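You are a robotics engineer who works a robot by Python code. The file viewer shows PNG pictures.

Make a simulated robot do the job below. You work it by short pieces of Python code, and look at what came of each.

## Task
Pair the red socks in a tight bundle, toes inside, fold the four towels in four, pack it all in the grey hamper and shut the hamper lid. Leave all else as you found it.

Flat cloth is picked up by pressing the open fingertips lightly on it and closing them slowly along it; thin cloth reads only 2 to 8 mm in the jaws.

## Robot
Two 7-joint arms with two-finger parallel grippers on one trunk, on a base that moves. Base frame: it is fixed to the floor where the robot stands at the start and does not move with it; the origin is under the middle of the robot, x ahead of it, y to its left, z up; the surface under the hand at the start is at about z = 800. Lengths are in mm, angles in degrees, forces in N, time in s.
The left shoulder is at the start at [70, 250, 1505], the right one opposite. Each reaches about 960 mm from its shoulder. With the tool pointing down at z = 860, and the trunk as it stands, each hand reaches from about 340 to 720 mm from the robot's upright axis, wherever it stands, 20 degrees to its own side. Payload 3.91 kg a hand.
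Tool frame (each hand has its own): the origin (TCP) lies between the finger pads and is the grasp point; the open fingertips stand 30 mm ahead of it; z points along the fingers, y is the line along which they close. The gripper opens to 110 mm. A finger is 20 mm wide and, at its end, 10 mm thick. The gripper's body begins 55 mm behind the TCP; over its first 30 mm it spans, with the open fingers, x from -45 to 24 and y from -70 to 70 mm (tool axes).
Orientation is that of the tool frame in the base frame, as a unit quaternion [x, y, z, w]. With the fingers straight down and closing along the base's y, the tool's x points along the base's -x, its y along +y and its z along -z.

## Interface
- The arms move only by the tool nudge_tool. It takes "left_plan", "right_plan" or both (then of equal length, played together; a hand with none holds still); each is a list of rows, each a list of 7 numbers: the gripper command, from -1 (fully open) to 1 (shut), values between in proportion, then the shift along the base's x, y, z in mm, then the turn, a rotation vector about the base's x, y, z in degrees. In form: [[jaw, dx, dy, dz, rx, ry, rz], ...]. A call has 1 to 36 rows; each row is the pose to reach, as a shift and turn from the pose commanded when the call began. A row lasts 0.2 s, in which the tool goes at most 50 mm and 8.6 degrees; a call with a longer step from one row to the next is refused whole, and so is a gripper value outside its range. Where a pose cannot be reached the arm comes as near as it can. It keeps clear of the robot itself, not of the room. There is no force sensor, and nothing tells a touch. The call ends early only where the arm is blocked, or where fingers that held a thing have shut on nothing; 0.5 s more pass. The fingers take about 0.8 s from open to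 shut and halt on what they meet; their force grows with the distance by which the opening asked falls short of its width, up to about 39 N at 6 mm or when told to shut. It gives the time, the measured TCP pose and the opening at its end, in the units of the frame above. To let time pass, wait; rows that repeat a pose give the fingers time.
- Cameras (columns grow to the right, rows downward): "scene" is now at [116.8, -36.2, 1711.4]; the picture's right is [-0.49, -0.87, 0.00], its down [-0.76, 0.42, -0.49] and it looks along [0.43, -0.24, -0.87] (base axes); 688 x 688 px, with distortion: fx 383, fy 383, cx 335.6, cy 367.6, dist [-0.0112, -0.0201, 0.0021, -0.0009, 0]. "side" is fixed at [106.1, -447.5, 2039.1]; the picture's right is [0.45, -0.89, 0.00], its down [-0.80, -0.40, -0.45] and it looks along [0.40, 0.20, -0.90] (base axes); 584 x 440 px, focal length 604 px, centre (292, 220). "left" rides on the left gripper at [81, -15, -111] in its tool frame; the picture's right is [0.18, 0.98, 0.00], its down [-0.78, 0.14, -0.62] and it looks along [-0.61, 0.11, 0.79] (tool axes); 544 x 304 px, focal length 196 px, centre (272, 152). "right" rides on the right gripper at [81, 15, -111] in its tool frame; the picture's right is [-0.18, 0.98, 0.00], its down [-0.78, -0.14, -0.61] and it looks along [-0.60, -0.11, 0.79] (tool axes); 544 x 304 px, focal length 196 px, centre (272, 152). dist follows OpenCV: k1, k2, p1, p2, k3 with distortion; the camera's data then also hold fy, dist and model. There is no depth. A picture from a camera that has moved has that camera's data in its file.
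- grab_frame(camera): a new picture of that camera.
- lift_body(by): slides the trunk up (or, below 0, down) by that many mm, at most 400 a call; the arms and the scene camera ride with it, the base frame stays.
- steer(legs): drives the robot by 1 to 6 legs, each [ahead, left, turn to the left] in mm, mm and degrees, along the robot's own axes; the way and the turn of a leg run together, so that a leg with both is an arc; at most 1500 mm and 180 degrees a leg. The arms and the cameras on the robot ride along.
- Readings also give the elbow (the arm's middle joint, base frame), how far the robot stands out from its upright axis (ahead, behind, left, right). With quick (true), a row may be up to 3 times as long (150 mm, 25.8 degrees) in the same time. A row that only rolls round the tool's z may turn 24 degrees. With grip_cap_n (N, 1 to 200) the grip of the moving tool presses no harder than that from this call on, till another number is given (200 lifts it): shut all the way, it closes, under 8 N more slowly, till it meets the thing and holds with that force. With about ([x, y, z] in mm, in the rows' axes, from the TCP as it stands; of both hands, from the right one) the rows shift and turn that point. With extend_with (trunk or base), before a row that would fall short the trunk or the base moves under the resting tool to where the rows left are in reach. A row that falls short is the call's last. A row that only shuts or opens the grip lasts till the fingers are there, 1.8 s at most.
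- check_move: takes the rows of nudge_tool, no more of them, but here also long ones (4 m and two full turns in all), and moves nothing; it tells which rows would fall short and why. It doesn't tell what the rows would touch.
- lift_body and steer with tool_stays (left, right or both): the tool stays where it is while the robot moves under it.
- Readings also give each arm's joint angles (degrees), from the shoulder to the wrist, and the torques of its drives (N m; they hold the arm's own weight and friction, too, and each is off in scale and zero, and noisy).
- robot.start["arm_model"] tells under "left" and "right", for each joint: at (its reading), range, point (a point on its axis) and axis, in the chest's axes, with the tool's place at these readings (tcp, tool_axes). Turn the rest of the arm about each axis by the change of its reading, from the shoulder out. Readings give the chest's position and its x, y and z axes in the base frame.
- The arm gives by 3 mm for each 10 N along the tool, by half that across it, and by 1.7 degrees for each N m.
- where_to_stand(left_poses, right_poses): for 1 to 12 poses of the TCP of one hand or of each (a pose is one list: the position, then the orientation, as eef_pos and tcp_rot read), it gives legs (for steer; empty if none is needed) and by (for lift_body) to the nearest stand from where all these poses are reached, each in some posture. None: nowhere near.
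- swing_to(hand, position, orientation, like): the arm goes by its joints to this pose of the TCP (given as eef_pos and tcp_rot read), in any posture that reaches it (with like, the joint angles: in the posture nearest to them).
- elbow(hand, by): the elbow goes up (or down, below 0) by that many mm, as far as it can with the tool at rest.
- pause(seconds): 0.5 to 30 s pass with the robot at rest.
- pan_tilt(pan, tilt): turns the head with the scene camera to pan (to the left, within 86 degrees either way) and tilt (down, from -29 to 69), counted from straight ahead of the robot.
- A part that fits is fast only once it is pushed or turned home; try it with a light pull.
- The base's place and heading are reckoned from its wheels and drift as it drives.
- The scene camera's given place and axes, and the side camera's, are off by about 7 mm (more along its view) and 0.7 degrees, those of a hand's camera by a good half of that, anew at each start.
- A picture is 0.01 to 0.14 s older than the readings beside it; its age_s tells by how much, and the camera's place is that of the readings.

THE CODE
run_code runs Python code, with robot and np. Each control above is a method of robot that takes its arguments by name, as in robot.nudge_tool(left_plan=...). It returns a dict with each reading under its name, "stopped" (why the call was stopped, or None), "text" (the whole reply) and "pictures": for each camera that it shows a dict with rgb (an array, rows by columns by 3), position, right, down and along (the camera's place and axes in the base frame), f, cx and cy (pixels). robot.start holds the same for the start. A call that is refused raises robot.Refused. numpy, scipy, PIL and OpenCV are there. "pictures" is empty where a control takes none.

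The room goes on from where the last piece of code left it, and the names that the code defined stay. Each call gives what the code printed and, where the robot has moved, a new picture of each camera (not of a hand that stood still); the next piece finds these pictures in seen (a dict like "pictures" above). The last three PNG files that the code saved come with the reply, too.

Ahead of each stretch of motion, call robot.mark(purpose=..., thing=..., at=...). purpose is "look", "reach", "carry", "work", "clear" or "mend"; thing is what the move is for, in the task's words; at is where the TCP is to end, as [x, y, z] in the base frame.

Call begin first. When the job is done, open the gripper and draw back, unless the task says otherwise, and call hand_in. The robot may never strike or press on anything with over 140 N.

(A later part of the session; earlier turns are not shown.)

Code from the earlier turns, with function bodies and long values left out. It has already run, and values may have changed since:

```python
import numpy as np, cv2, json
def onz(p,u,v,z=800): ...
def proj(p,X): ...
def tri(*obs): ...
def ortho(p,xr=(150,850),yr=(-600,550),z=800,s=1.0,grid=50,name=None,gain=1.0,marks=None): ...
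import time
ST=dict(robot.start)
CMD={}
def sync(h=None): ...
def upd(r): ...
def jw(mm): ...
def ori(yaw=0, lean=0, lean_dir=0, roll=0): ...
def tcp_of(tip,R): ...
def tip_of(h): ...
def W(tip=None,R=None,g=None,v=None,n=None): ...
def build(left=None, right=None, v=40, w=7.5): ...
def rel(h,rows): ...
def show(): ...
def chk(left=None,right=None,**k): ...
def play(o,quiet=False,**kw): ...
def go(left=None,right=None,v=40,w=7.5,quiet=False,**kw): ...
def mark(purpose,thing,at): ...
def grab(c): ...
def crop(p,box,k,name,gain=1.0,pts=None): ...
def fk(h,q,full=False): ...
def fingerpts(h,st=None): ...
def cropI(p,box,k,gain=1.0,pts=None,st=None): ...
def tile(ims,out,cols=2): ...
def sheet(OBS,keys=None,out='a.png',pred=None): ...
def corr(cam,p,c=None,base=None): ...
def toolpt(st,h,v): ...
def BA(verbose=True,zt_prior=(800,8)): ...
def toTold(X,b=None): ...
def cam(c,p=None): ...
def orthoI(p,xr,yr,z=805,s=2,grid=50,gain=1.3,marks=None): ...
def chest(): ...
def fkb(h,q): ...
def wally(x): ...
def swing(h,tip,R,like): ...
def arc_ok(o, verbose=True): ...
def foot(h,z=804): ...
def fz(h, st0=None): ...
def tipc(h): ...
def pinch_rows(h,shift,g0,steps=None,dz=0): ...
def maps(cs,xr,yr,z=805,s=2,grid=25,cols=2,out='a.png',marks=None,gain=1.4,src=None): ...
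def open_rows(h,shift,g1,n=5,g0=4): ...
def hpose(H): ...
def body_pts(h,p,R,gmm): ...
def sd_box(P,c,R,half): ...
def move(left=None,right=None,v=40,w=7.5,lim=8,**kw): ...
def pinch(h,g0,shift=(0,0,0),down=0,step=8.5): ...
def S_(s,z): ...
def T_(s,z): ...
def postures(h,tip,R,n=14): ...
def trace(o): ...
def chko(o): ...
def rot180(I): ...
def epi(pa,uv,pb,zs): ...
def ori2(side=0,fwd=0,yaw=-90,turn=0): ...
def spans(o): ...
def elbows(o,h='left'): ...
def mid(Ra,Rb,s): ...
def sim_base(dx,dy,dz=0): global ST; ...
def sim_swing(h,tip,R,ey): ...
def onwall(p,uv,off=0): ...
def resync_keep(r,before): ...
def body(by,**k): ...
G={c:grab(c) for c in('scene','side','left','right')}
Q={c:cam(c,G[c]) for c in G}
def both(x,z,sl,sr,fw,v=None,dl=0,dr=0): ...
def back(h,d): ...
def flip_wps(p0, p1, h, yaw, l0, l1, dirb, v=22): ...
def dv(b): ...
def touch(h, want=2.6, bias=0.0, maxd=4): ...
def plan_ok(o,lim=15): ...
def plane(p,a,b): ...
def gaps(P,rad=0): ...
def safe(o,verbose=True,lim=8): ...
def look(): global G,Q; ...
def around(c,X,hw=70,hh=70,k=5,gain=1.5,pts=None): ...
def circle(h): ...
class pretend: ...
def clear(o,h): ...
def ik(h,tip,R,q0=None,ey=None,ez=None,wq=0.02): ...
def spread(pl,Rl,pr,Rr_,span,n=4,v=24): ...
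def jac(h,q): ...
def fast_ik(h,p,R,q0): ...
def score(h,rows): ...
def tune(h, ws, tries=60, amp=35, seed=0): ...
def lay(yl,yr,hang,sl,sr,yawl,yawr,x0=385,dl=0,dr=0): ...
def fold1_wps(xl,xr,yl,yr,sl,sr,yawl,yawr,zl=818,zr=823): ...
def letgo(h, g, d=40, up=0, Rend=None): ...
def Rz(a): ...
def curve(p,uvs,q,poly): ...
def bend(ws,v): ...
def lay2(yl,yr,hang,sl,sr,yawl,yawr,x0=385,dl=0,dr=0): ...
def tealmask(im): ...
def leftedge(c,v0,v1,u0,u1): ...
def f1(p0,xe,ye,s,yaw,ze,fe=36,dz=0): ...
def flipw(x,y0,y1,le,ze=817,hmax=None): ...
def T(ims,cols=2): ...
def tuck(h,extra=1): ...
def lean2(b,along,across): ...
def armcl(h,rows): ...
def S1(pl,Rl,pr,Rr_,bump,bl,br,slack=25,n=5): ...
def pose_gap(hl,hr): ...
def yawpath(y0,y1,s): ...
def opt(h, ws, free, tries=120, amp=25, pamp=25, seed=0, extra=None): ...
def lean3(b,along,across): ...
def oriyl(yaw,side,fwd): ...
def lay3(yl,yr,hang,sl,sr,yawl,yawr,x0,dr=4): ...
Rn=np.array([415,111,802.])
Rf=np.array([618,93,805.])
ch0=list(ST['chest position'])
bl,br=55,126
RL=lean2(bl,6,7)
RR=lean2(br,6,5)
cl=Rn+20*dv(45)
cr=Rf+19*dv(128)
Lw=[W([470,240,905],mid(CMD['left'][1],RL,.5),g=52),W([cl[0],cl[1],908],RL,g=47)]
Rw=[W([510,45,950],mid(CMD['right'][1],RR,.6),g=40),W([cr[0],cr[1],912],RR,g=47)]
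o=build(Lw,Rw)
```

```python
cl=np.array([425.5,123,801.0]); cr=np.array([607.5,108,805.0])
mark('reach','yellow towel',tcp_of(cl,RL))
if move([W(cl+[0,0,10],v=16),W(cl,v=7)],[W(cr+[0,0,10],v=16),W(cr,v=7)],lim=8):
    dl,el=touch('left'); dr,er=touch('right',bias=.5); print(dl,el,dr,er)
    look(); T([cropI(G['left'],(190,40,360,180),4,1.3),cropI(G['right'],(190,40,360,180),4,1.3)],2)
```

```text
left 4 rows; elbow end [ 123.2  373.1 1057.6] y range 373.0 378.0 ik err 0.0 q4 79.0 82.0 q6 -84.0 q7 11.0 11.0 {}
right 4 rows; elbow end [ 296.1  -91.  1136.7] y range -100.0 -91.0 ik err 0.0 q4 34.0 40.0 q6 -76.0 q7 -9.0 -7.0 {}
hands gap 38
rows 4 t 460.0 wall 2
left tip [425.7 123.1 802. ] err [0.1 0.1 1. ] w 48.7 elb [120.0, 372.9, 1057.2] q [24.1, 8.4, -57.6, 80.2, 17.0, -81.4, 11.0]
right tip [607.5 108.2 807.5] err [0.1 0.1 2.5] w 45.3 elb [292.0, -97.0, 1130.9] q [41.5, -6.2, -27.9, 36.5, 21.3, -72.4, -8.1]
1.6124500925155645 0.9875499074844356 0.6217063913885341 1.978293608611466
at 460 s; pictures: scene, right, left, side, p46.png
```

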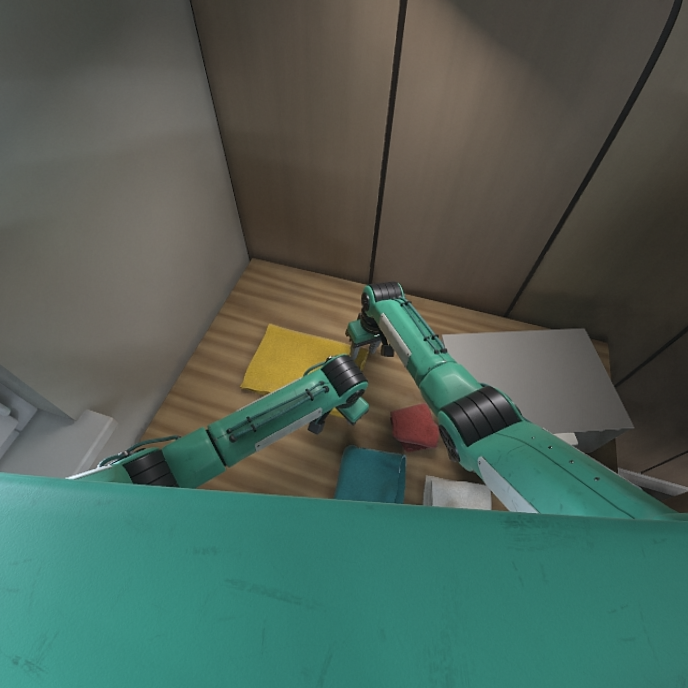

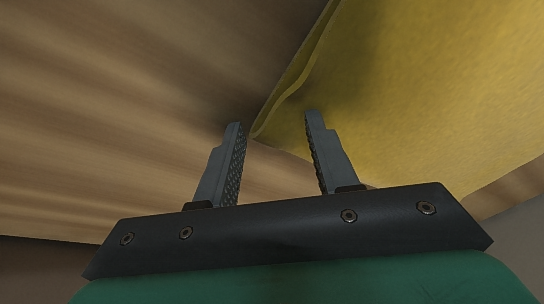

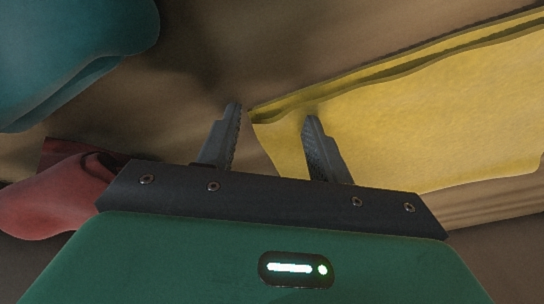

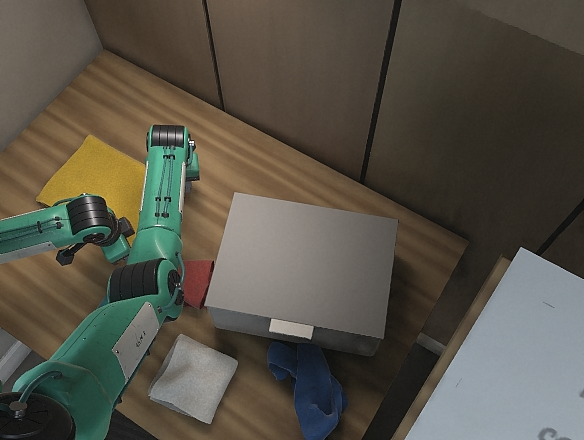

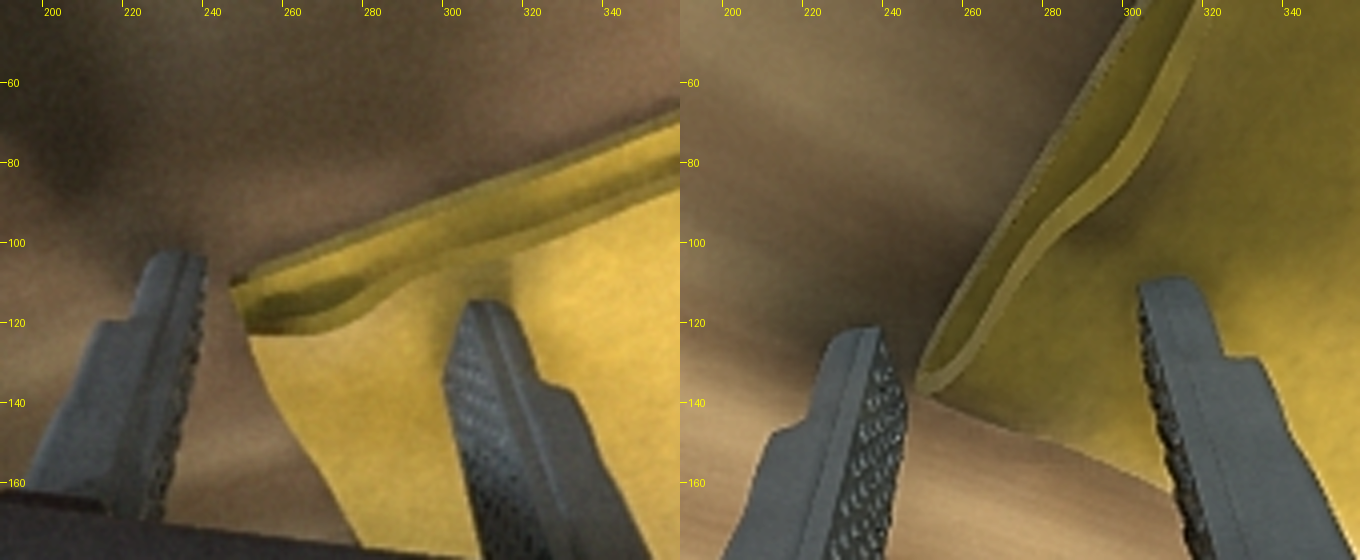

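```python
mark('work','yellow towel',CMD['left'][0]+15*dv(bl))
pl_=pinch('left',47,15*dv(bl)+[0,0,-1.2],2.0,step=7); pr_=pinch('right',47,15*dv(br)+[0,0,-1.2],0.8,step=7)
play({'left':pl_,'right':pr_}); look(); T([cropI(G['left'],(190,40,360,180),4,1.3),cropI(G['right'],(190,40,360,180),4,1.3)],2)
```

```text
rows 8 t 462.2 wall 3
left tip [435.8 134.7 802.2] err [ 1.5 -0.7  4.4] w 7.4 elb [125.1, 378.0, 1059.9] q [24.9, 9.0, -56.8, 79.1, 18.0, -80.4, 9.5]
right tip [598.8 119.9 808.6] err [ 0.2 -0.3  5.6] w 4.7 elb [287.9, -90.3, 1130.2] q [41.3, -7.2, -28.4, 36.6, 20.5, -72.6, -6.9]
at 462 s; pictures: scene, right, left, side, p47.png
```

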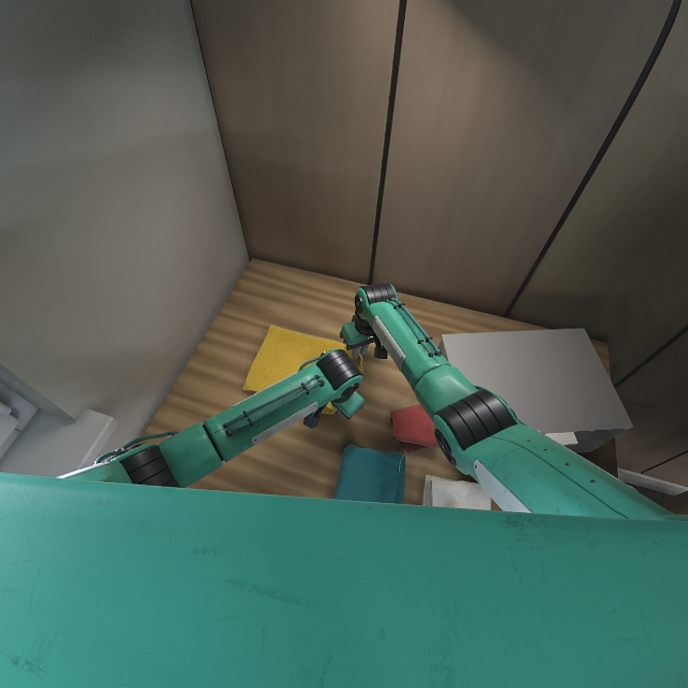

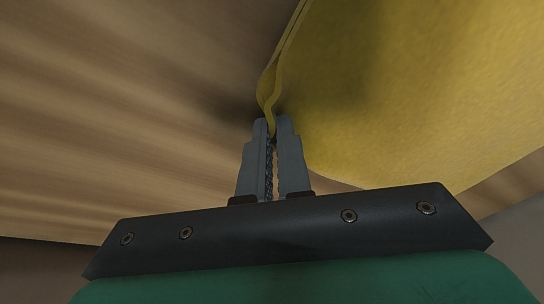

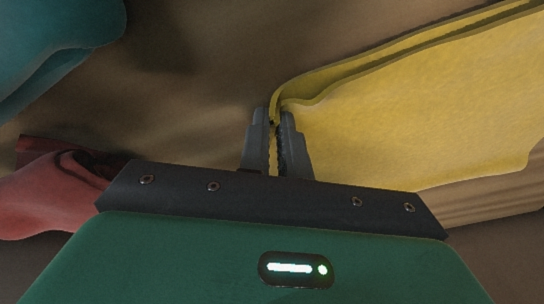

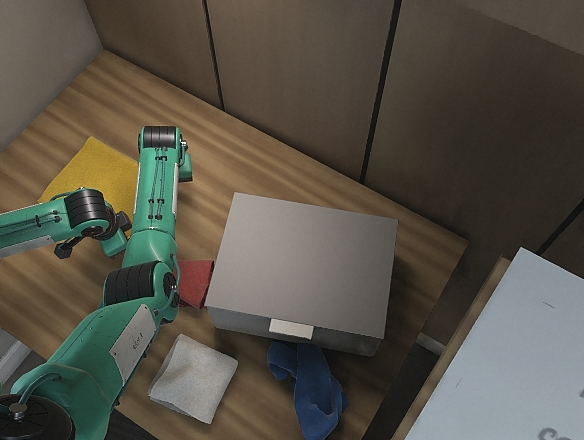

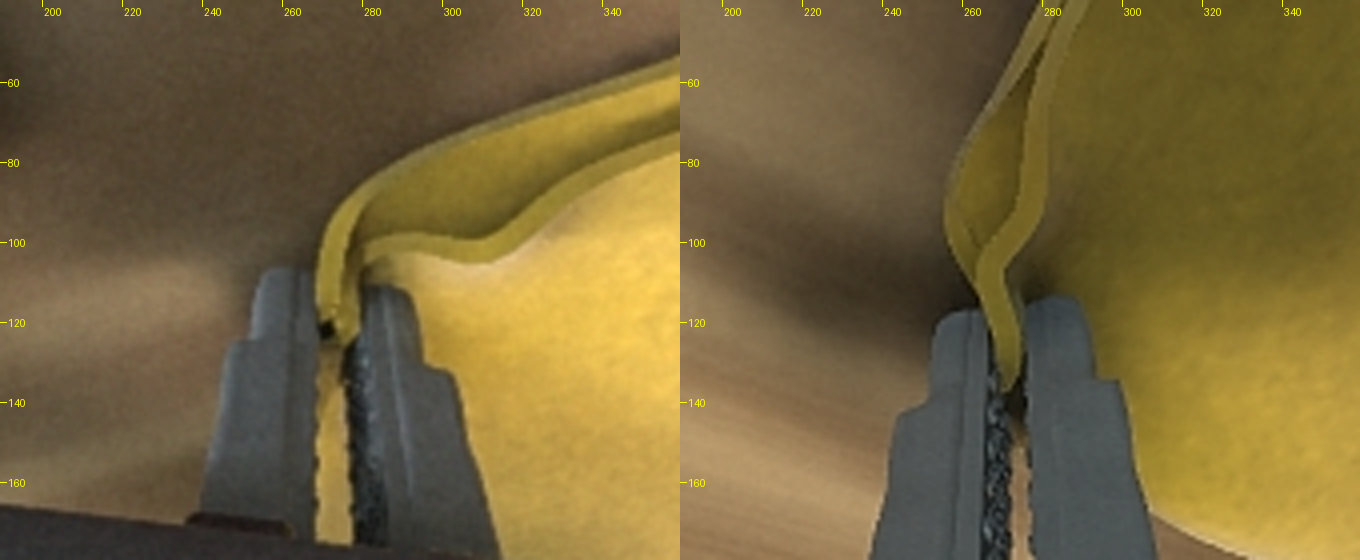

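```python
l0,r0=tipc('left'),tipc('right'); RL0,RR0=CMD['left'][1],CMD['right'][1]
RL1=ori2(-18,30,-90); RR1=ori2(22,30,-90)
M=[((517,138,850),171,.06,22),((500,180,930),152,.32,32),((460,215,1015),120,.68,32),((405,227,1082),90,1,28)]
Lw=[];Rw=[]
for m,b,s,v in M:
    d=dv(b)*(165+5*s)/2; Lw.append(W(np.array(m)+d+[0,0,-2],mid(RL0,RL1,s),v=v)); Rw.append(W(np.array(m)-d+[0,0,3],mid(RR0,RR1,s),v=v))
o=build(Lw,Rw,w=8.2); print(spans(o).round()); print(plan_ok(o,8))
```

```text
[165. 165. 166. 166. 166. 166. 167. 168. 168. 168. 169. 169. 168. 168. 168. 169. 170.]
left 17 rows; elbow end [  44.8  644.6 1217.2] y range 386.0 645.0 ik err 0.0 q4 81.0 126.0 q6 -86.0 q7 -45.0 8.0 {'arm-wall': (-107, 16), 'arm-sill': (41, 5), 'upper-wall': (-117, 16), 'upper-sill': (31, 5), 'elbow-wall': (-132, 16), 'elbow-sill': (16, 5)}
right 17 rows; elbow end [  49.1  -80.6 1031.1] y range -103.0 -71.0 ik err 0.0 q4 39.0 123.0 q6 -95.0 q7 -4.0 115.0 {}
hands gap 26
NOT SAFE
False
at 462 s; pictures: none, as the robot has not moved
```

```python
print(circle('left'))
qL0=list(ST['left_joint angles']); e,lo=circle('left')
qt,er,el=ik('left',l0,RL0,None,ey=lo[1],ez=lo[2],wq=0.001); print(qt.round(),er,el.round())
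def liftrot(turn,mend,sl=-18,fw=30):
    RL1=ori2(sl,fw,-90,turn); RR1=ori2(22,fw,-90,turn); Lw=[];Rw=[]
    m0=(l0+r0)/2; mend=np.array(mend,float)
    for f,z,s,v in((.06,850,.05,22),(.36,930,.30,32),(.72,1015,.66,32),(1,mend[2],1,28)):
        m=m0+(mend-m0)*[f*f**.3,f**.8,0]; m[2]=z; d=dv(175+(90+turn-175)*s)*(165+5*s)/2
        Lw.append(W(m+d+[0,0,-2],mid(RL0,RL1,s),v=v)); Rw.append(W(m-d+[0,0,3],mid(RR0,RR1,s),v=v))
    return Lw,Rw
ST['left_joint angles']=list(qt)
for turn,mend,sl,fw in((0,(405,227,1082),-18,30),(16,(420,215,1082),-18,30),(16,(430,200,1082),-18,18),(25,(440,200,1082),-18,20),(16,(430,200,1082),-8,20),(16,(430,200,1082),-28,20)):
    Lw,Rw=liftrot(turn,mend,sl,fw); o=build(Lw,Rw,w=8.2); print(turn,mend,sl,fw,armcl('left',o['left']))
ST['left_joint angles']=qL0
```

```text
left elbow [ 122.9  379.4 1060.3] lowest [  52.   269.7 1030.1]
(array([ 122.9,  379.4, 1060.3]), array([  52. ,  269.7, 1030.1]))
left elbow [ 122.9  379.4 1060.3] lowest [  52.   269.7 1030.1]
[ 11.  -6. -29.  78.  -4. -82. -13.] 0.003199705060270589 [  55.  270. 1031.]
0 (405, 227, 1082) -18 30 {'cl': 18, 'ce': -7, 'err': np.float64(1.3), 'jm': np.float64(5.5), 'q6': 85, 'tot': 222, 'sw': 35, 'el': array([   8.,  514., 1077.]), 'q': array([ 11.,  30., -16., 126.,  42., -88., -67.])}
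16 (420, 215, 1082) -18 30 {'cl': 22, 'ce': -3, 'err': np.float64(1.2), 'jm': np.float64(6.1), 'q6': 85, 'tot': 185, 'sw': 29, 'el': array([   5.,  479., 1057.]), 'q': array([  9.,  25., -19., 130.,  26., -92., -51.])}
16 (430, 200, 1082) -18 18 {'cl': 45, 'ce': 20, 'err': np.float64(1.3), 'jm': np.float64(5.6), 'q6': 85, 'tot': 185, 'sw': 23, 'el': array([  55.,  445., 1053.]), 'q': array([  15.,   18.,  -18.,  124.,   31., -105.,  -51.])}
25 (440, 200, 1082) -18 20 {'cl': 59, 'ce': 34, 'err': np.float64(1.3), 'jm': np.float64(6.0), 'q6': 85, 'tot': 167, 'sw': 21, 'el': array([  47.,  426., 1045.]), 'q': array([  13.,   16.,  -19.,  126.,   23., -105.,  -44.])}
16 (430, 200, 1082) -8 20 {'cl': 24, 'ce': -1, 'err': np.float64(1.1), 'jm': np.float64(5.3), 'q6': 85, 'tot': 190, 'sw': 39, 'el': array([  92.,  509., 1098.]), 'q': array([  25.,   28.,  -35.,  124.,   30., -105.,  -36.])}
16 (430, 200, 1082) -28 20 {'cl': 37, 'ce': 12, 'err': np.float64(1.3), 'jm': np.float64(5.9), 'q6': 85, 'tot': 196, 'sw': 24, 'el': array([  25.,  455., 1050.]), 'q': array([ 11.,  20., -13., 124.,  40., -96., -55.])}
at 462 s; pictures: none, as the robot has not moved
```

```python
mark('carry','yellow towel',CMD['left'][0]+[0,0,70])
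body(70); tuck('left',0); show()
l0,r0=tipc('left'),tipc('right')
def liftrot(turn,mend,sl=-18,fw=30):
    RL1=ori2(sl,fw,-90,turn); RR1=ori2(22,fw,-90,turn); Lw=[];Rw=[]
    m0=(l0+r0)/2; mend=np.array(mend,float)
    for f,z,s,v in((.3,945,.25,28),(.68,1020,.62,32),(1,mend[2],1,28)):
        m=m0+(mend-m0)*[f*f**.3,f**.8,0]; m[2]=z; d=dv(175+(90+turn-175)*s)*(165+5*s)/2
        Lw.append(W(m+d+[0,0,-2],mid(RL0,RL1,s),v=v)); Rw.append(W(m-d+[0,0,3],mid(RR0,RR1,s),v=v))
    return Lw,Rw
for turn,mend,sl,fw in((0,(415,222,1082),-18,22),(8,(420,215,1082),-18,22),(16,(425,210,1082),-18,22)):
    Lw,Rw=liftrot(turn,mend,sl,fw); o=build(Lw,Rw,w=8.2); print(turn,mend,sl,fw,armcl('left',o['left'])); safe(o)
```

```text
None [-73.5, 51.8, 1485.6]
left elbow [ 124.3  380.5 1129. ] lowest [  53.1  271.1 1099. ]
None [73.9, 314.1, 1102.8] [15.0, 0.3, -39.0, 79.0, 4.1, -83.1, -4.7]
left tip [434.7 135.7 867.9] err [0.7 0.4 0.1] w 7.1 elb [73.9, 314.1, 1102.8] q [15.0, 0.3, -39.0, 79.0, 4.1, -83.1, -4.7]
right tip [598.1 120.1 873.6] err [-0.5 -0.1  0.6] w 4.7 elb [287.0, -91.1, 1197.9] q [40.9, -7.1, -28.7, 36.9, 20.5, -72.4, -6.7]
0 (415, 222, 1082) -18 22 {'cl': -20, 'ce': -45, 'err': np.float64(1.3), 'jm': np.float64(5.6), 'q6': 79, 'tot': 199, 'sw': 48, 'el': array([  29.,  559., 1181.]), 'q': array([ 16.,  38., -30., 116.,  46., -79., -60.])}
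left 15 rows; elbow end [  28.7  558.7 1180.4] y range 337.0 559.0 ik err 0.0 q4 84.0 116.0 q6 -87.0 q7 -60.0 -8.0 {'arm-wall': (-19, 14), 'upper-wall': (-29, 14), 'elbow-wall': (-44, 14)}
right 15 rows; elbow end [  42.4  -83.  1099.2] y range -106.0 -75.0 ik err 0.0 q4 43.0 115.0 q6 -93.0 q7 1.0 113.0 {}
hands gap 28
NOT SAFE
8 (420, 215, 1082) -18 22 {'cl': -7, 'ce': -32, 'err': np.float64(1.3), 'jm': np.float64(5.8), 'q6': 81, 'tot': 183, 'sw': 45, 'el': array([  22.,  548., 1170.]), 'q': array([ 14.,  36., -30., 119.,  40., -81., -51.])}
left 14 rows; elbow end [  21.7  547.5 1170.1] y range 337.0 548.0 ik err 0.0 q4 85.0 119.0 q6 -88.0 q7 -51.0 -8.0 {'arm-wall': (-7, 13), 'upper-wall': (-17, 13), 'elbow-wall': (-32, 13)}
right 14 rows; elbow end [  62.8  -81.5 1101. ] y range -106.0 -75.0 ik err 0.0 q4 44.0 113.0 q6 -95.0 q7 1.0 104.0 {}
hands gap 29
NOT SAFE
16 (425, 210, 1082) -18 22 {'cl': 7, 'ce': -18, 'err': np.float64(1.1), 'jm': np.float64(5.5), 'q6': 83, 'tot': 166, 'sw': 42, 'el': array([  16.,  533., 1159.]), 'q': array([ 13.,  34., -31., 122.,  33., -83., -42.])}
left 14 rows; elbow end [  16.2  533.4 1158.8] y range 334.0 533.0 ik err 0.0 q4 84.0 122.0 q6 -89.0 q7 -42.0 -7.0 {'arm-wall': (7, 13), 'upper-wall': (-3, 13), 'elbow-wall': (-18, 13)}
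right 14 rows; elbow end [  86.3  -79.5 1104.6] y range -105.0 -74.0 ik err 0.0 q4 43.0 109.0 q6 -97.0 q7 0.0 95.0 {}
hands gap 29
NOT SAFE
at 465 s; pictures: scene, right, left, side
```

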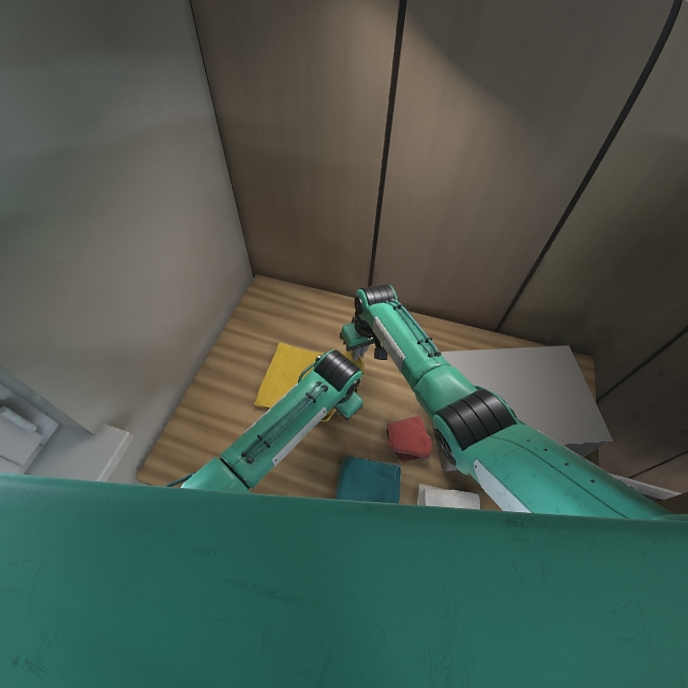

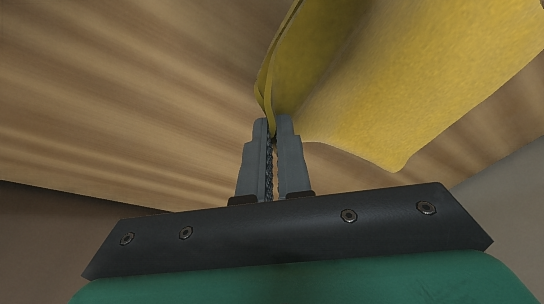

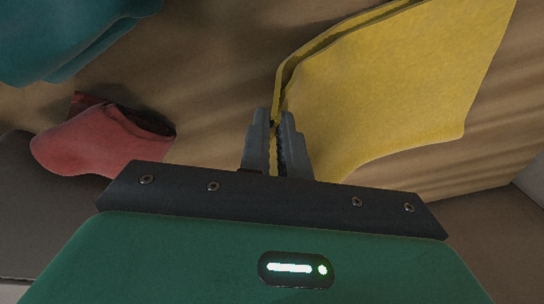

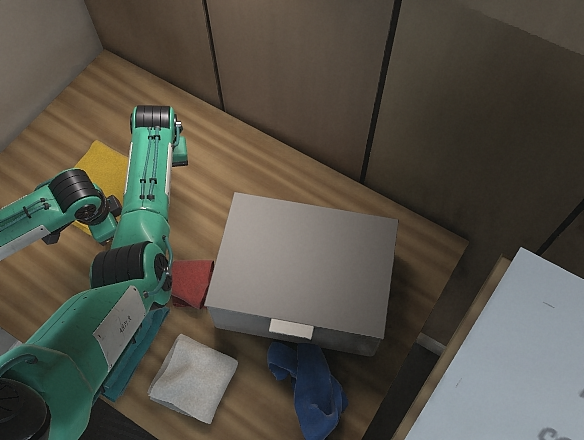

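```python
res=[]
for turn,mend,sl,fw in((10,(425,205,1082),-24,20),(16,(430,200,1082),-24,20)):
    Lw,Rw=liftrot(turn,mend,sl,fw)
    for bv in ((0,0,0),(15,0,0),(-15,0,0),(0,15,0),(0,-15,0),(0,0,20),(0,0,-20),(-15,-15,0),(-15,15,0),(15,15,0),(15,-15,0),(-15,0,-20),(-15,0,20),(0,-15,20),(0,-15,-20),(0,15,20),(0,15,-20)):
        s=armcl('left',build(left=bend(Lw,bv),w=8.2)['left']); res.append((turn,bv,s['cl'],s['ce'],s['sw'],s['el'].tolist()))
res.sort(key=lambda r:-r[3]); 
for r in res[:8]: print(r)
```

```text
(16, (0, 15, -20), 42, 17, 35, [5.0, 500.0, 1137.0])
(16, (-15, 15, 0), 41, 16, 35, [5.0, 501.0, 1137.0])
(16, (0, 15, 0), 38, 13, 36, [6.0, 504.0, 1139.0])
(16, (0, 15, 20), 34, 9, 36, [6.0, 507.0, 1141.0])
(10, (-15, 15, 0), 33, 8, 36, [10.0, 509.0, 1142.0])
(10, (0, 15, -20), 33, 8, 36, [10.0, 509.0, 1142.0])
(10, (0, 15, 0), 29, 4, 37, [11.0, 512.0, 1144.0])
(10, (0, 15, 20), 27, 2, 38, [11.0, 514.0, 1146.0])
at 465 s; pictures: none, as the robot has not moved
```

```python
TURN=4
RL1=ori2(-20,26,-90,TURN); RR1=ori2(22,26,-90,TURN)
def pair(m,s,span):
    d=dv(175+(90+TURN-175)*s)*span/2; m=np.array(m,float)
    return m+d+[0,0,-2],m-d+[0,0,3]
Lw=[];Rw=[]
for m,s,v in(((505,150,940),.14,26),((485,172,1015),.34,32),((468,185,1085),.52,28)):
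    a,b=pair(m,s,165+6*s); Lw.append(W(a,mid(RL0,RL1,s),v=v)); Rw.append(W(b,mid(RR0,RR1,s),v=v))
o=build(Lw,Rw,w=8.2)
if plan_ok(o,8):
    mark('carry','yellow towel',o['left'][-1][0])
    if play(o,quiet=True):
        tuck('left',0)
        Lw=[];Rw=[]
        for m,s,v in(((442,205,1087),.76,24),((412,222,1082),1,22)):
            a,b=pair(m,s,165+6*s); Lw.append(W(a,mid(RL0,RL1,s),v=v)); Rw.append(W(b,mid(RR0,RR1,s),v=v))
        o=build(Lw,Rw,w=7); print(plan_ok(o,8))
```

```text
left 9 rows; elbow end [  57.5  464.1 1130.3] y range 328.0 464.0 ik err 0.0 q4 83.0 119.0 q6 -97.0 q7 -29.0 -7.0 {}
right 9 rows; elbow end [ 182.1  -78.1 1133.5] y range -109.0 -78.0 ik err 0.0 q4 42.0 93.0 q6 -102.0 q7 -2.0 50.0 {}
hands gap 28
check: every row is in reach
left elbow [  53.1  463.4 1128.7] lowest [  18.2  304.9 1090.3]
None [27.2, 359.8, 1095.8] [8.6, 6.8, -19.0, 119.2, 12.6, -102.6, -46.4]
left 9 rows; elbow end [ -18.4  449.6 1111.6] y range 372.0 450.0 ik err 0.0 q4 119.0 120.0 q6 -101.0 q7 -74.0 -49.0 {}
right 9 rows; elbow end [  33.3  -85.2 1098.8] y range -92.0 -76.0 ik err 0.0 q4 96.0 116.0 q6 -100.0 q7 58.0 107.0 {}
check: every row is in reach
True
at 469 s; pictures: scene, right, left, side
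```

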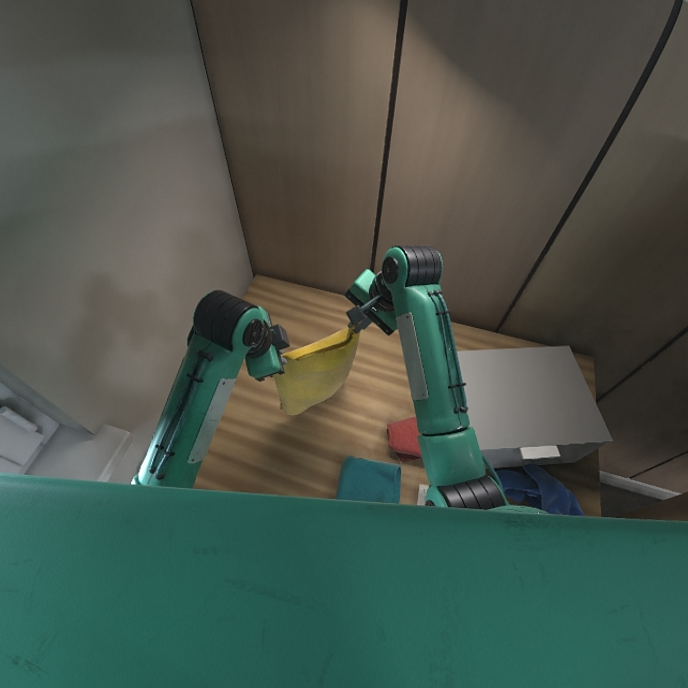

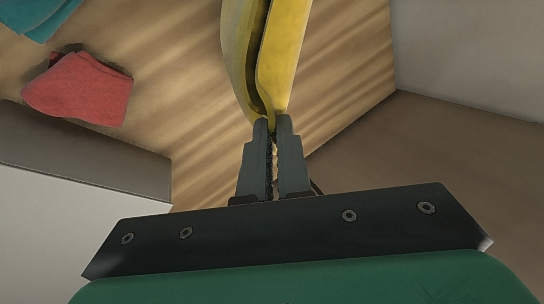

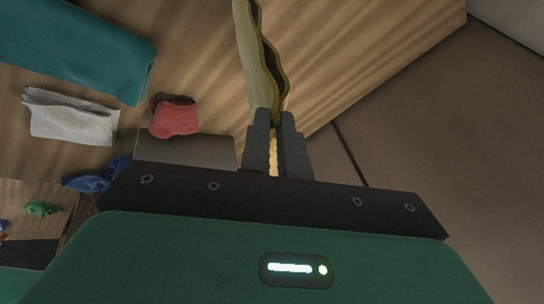

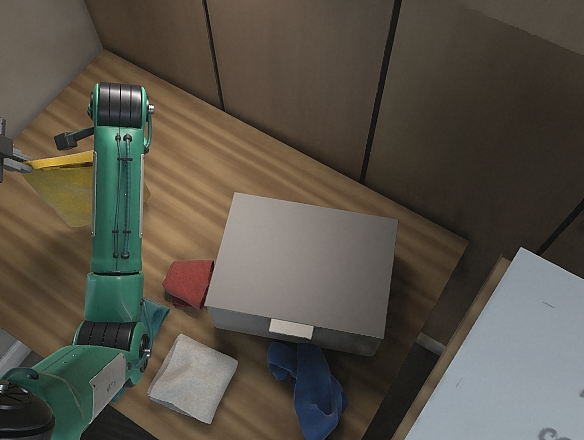

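```python
bg=seen['left']
mark('carry','yellow towel',o['left'][-1][0]); play(o); time.sleep(1.5); look()
T([cropI(G['scene'],(230,320,380,450),6,1.3),cropI(bg,(0,150,150,260),6,1.6),cropI(G['left'],(150,0,380,160),4,1.3),cropI(G['right'],(150,0,380,160),4,1.3)],2)
```

```text
rows 9 t 470.7 wall 6
left tip [ 405.3  307.  1081.2] err [-0.7 -0.2  1.2] w 6.8 elb [-19.0, 449.0, 1111.9] q [3.9, 20.4, -11.2, 120.1, 35.3, -87.5, -73.8]
right tip [ 417.1  139.4 1087.7] err [-0.9  2.6  2.6] w 4.7 elb [51.0, -115.0, 1092.9] q [2.5, -8.5, -25.2, 116.2, 1.8, -89.3, 112.7]
at 473 s; pictures: scene, right, left, side, p48.png
```

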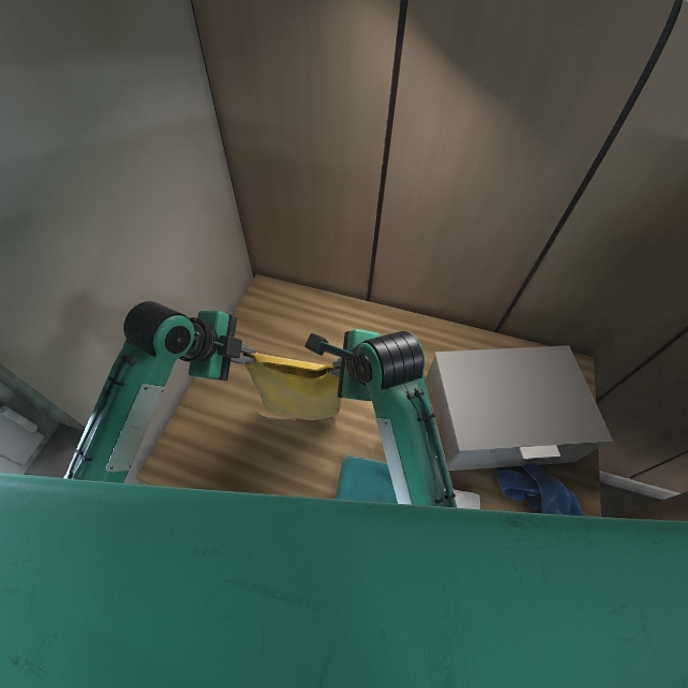

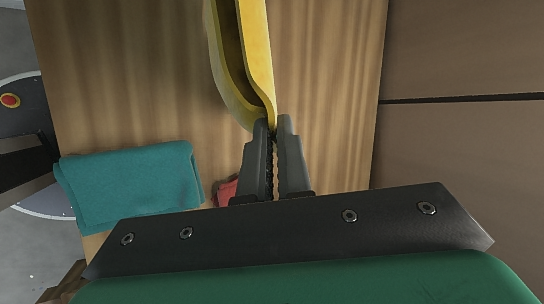

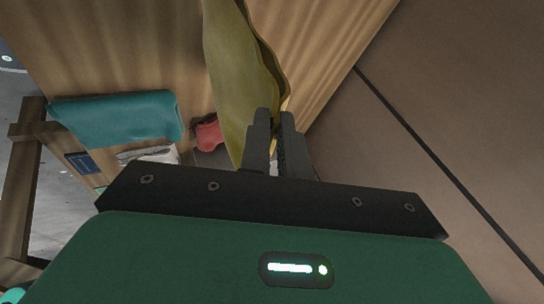

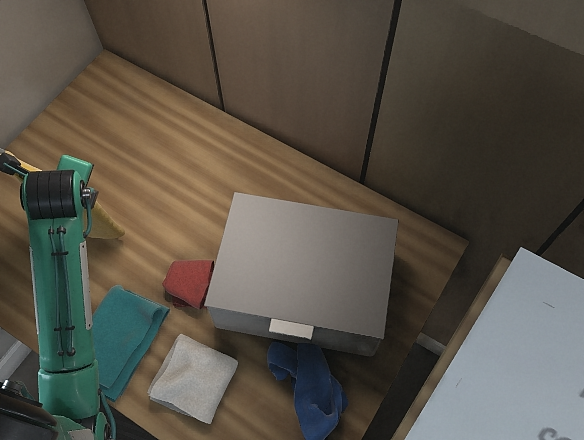

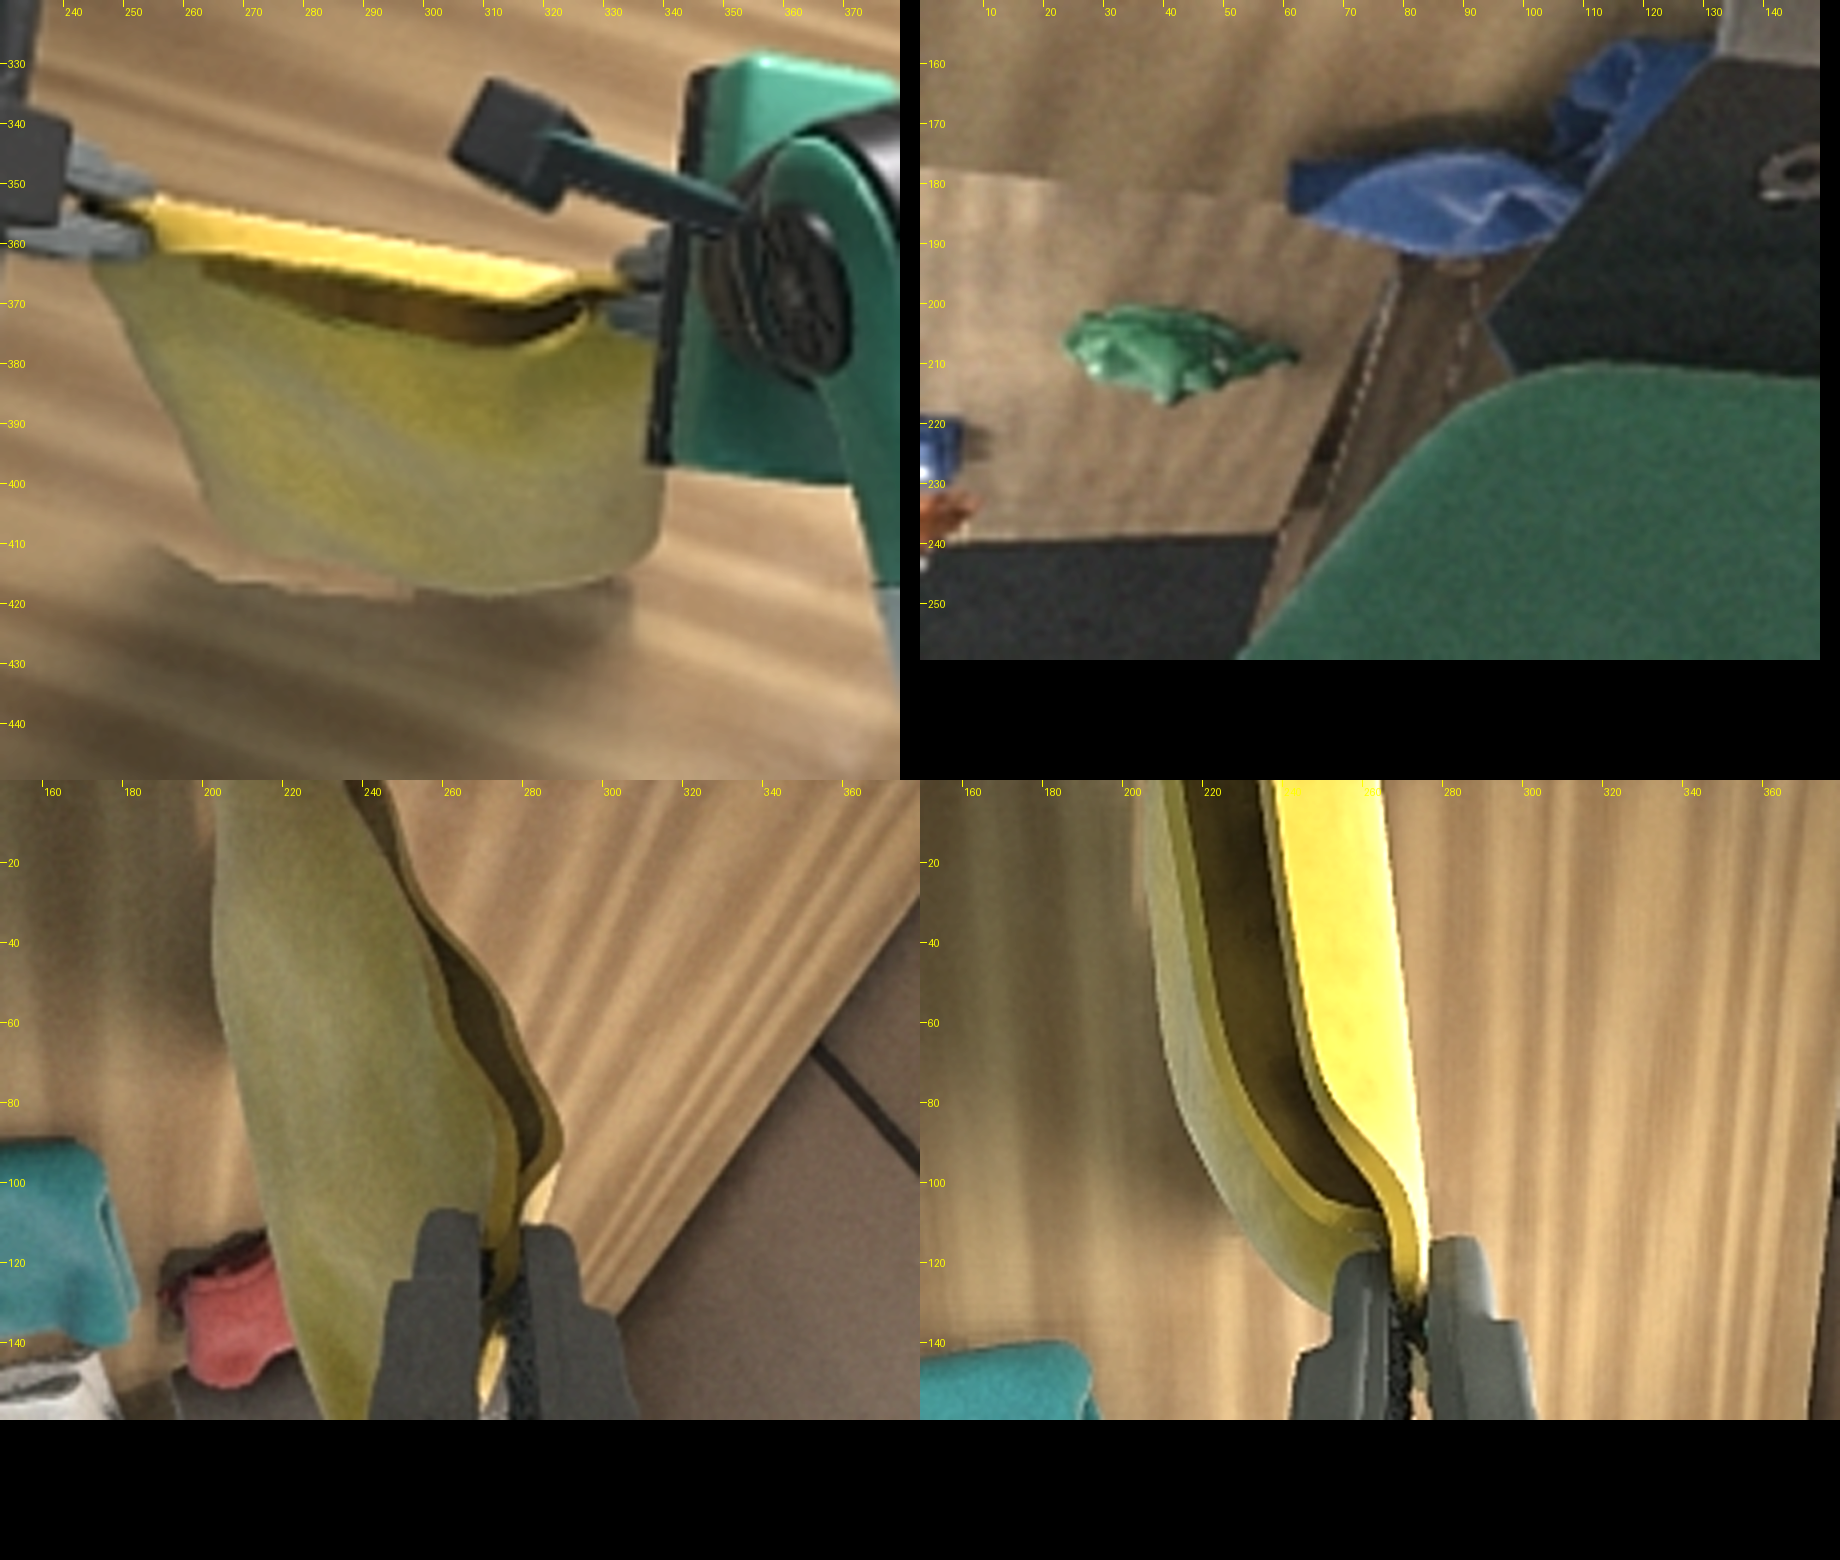

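```python
T([cropI(G['side'],(70,180,150,260),10,1.5),cropI(G['scene'],(250,380,360,440),8,1.6)],2)
for z in(810,825,840): print(z,onz(Q['side'],124,237.5,z).round(),proj(Q['scene'],onz(Q['side'],124,237.5,z)).round(1),onz(Q['scene'],268,411,z).round(),onz(Q['scene'],310,418.5,z).round())
```

```text
810 [447. 144. 810.] [336.  414.2] [419. 316. 810.] [422. 206. 810.]
825 [443. 136. 825.] [338.6 413.7] [413. 312. 825.] [415. 203. 825.]
840 [439. 129. 840.] [341.3 413.2] [407. 308. 840.] [409. 201. 840.]
at 473 s; pictures: p49.png
```

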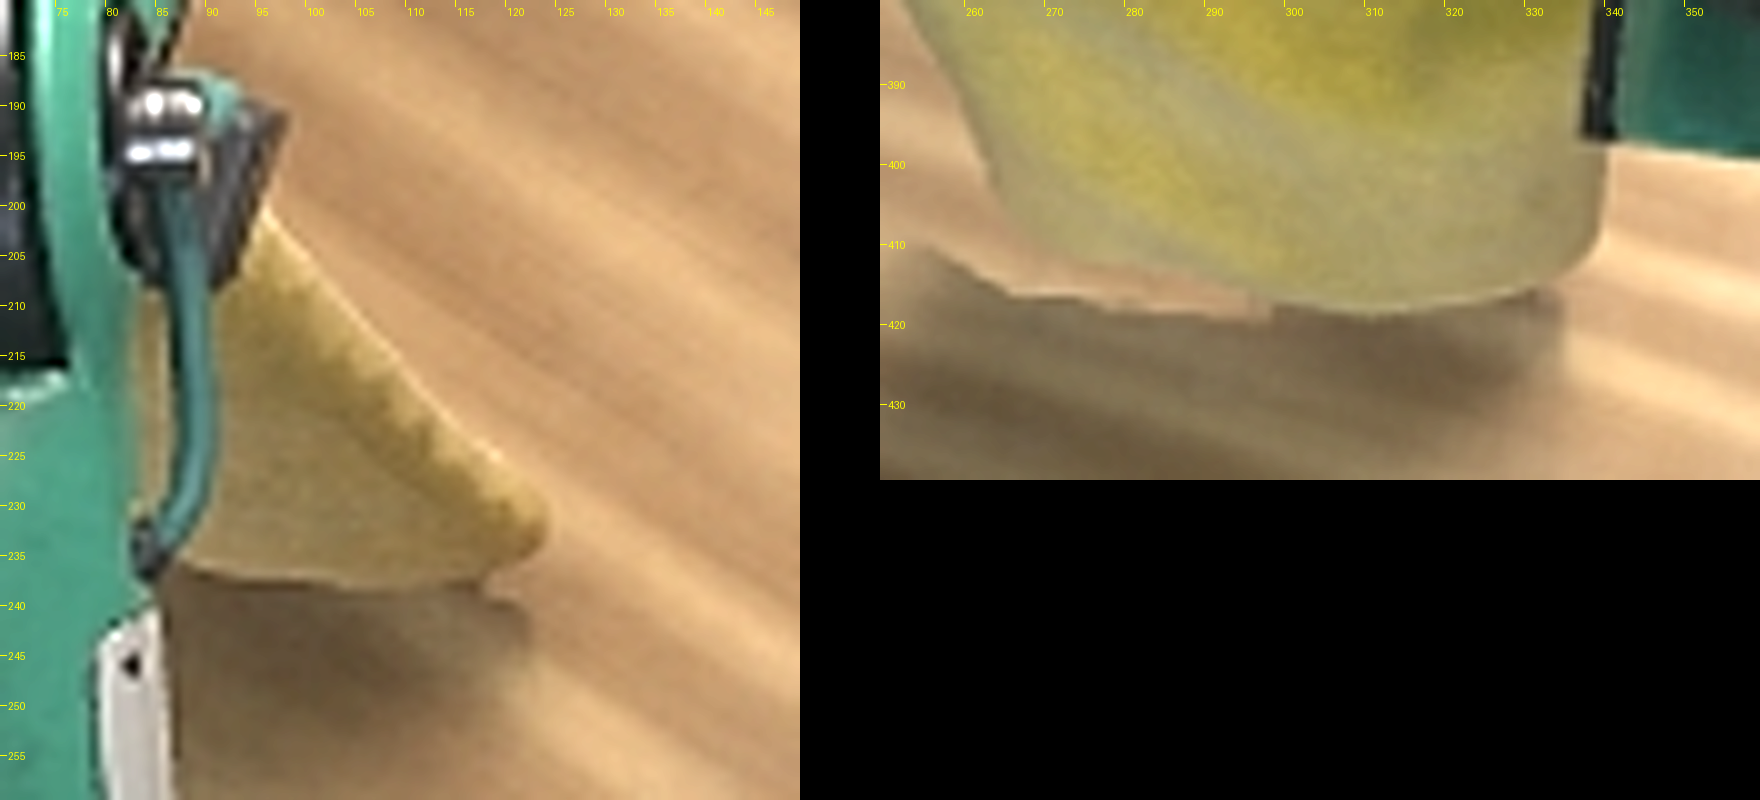

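```python
tl,tr=tipc('left'),tipc('right'); u=dv(TURN)
P=[(38,-19,26,18),(84,-34,24,26),(128,-62,20,28),(168,-106,16,28),(199,-152,12,22)]
Lw=[W(tl+a*u+[0,0,b],ori2(-20,f,-90,TURN),v=v) for a,b,f,v in P]; Rw=[W(tr+a*u+[0,1.5,b],ori2(22,f,-90,TURN),v=v) for a,b,f,v in P]
o=build(Lw,Rw)
if plan_ok(o,8):
    mark('work','yellow towel',o['left'][-1][0]); play(o); look()
    T([orthoI(Q['scene'],(380,660),(80,380),805,2.6),orthoI(Q['side'],(380,660),(80,380),805,2.6)],2)
```

```text
left 11 rows; elbow end [ 188.3  395.4 1172.3] y range 395.0 448.0 ik err 0.0 q4 54.0 117.0 q6 -86.0 q7 -90.0 -75.0 {}
right 11 rows; elbow end [ 241.3  -79.3 1167.6] y range -113.0 -79.0 ik err 0.0 q4 53.0 113.0 q6 -87.0 q7 103.0 112.0 {}
check: every row is in reach
rows 11 t 475.5 wall 7
left tip [606.  320.1 928.6] err [ 1.4 -0.7  0.4] w 6.8 elb [183.1, 397.0, 1169.0] q [34.2, 9.0, -18.0, 56.1, 37.5, -74.1, -90.2]
right tip [616.2 154.8 934.5] err [-0.4  2.5  1.4] w 4.7 elb [238.9, -90.0, 1161.1] q [31.9, -8.8, -14.7, 56.4, 18.0, -70.4, 105.5]
at 476 s; pictures: scene, right, left, side, p50.png
```

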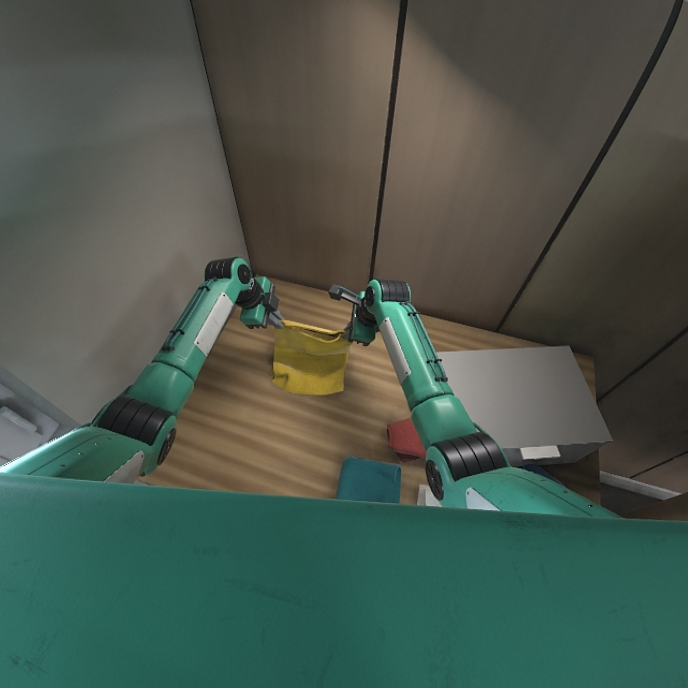

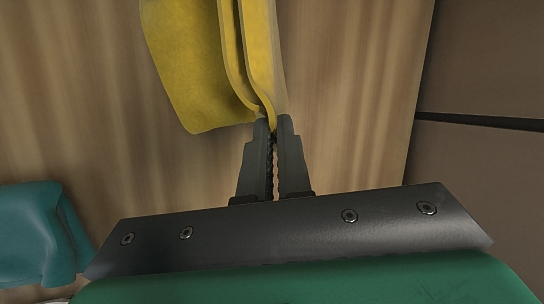

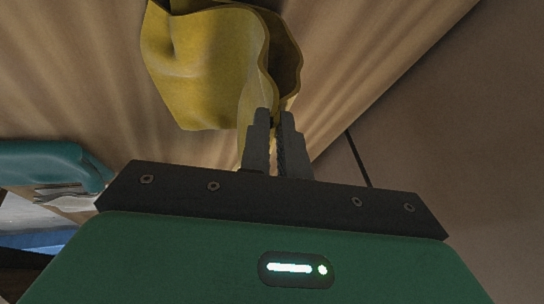

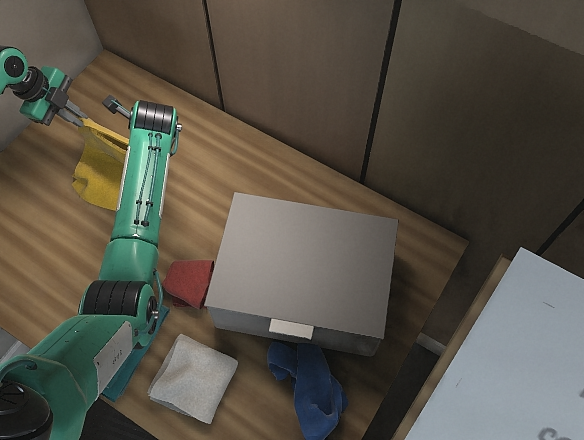

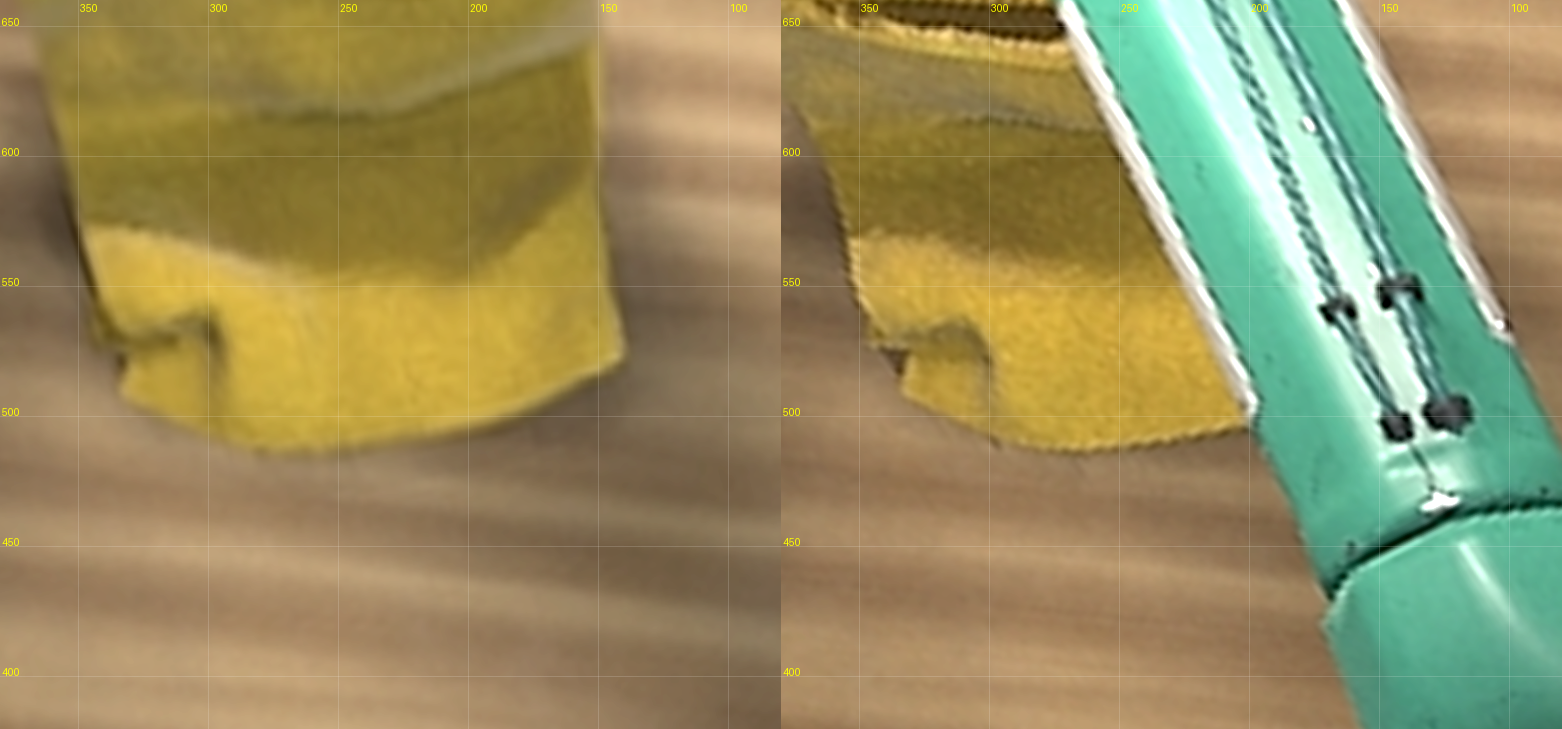

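```python
T([cropI(G['left'],(120,0,330,170),5,1.7),cropI(G['right'],(120,0,330,170),5,1.4),cropI(G['scene'],(260,310,360,405),9,1.4),cropI(G['side'],(55,110,145,220),8,1.4)],2)
```

```text
at 476 s; pictures: none, as the robot has not moved
```

```python
T([cropI(G['left'],(120,0,330,170),4,1.7),cropI(G['right'],(120,0,330,170),4,1.4),cropI(G['scene'],(260,310,360,405),7,1.4),cropI(G['side'],(55,110,145,220),6,1.4)],2); time.sleep(.3)
```

```text
at 476 s; pictures: p52.png
```

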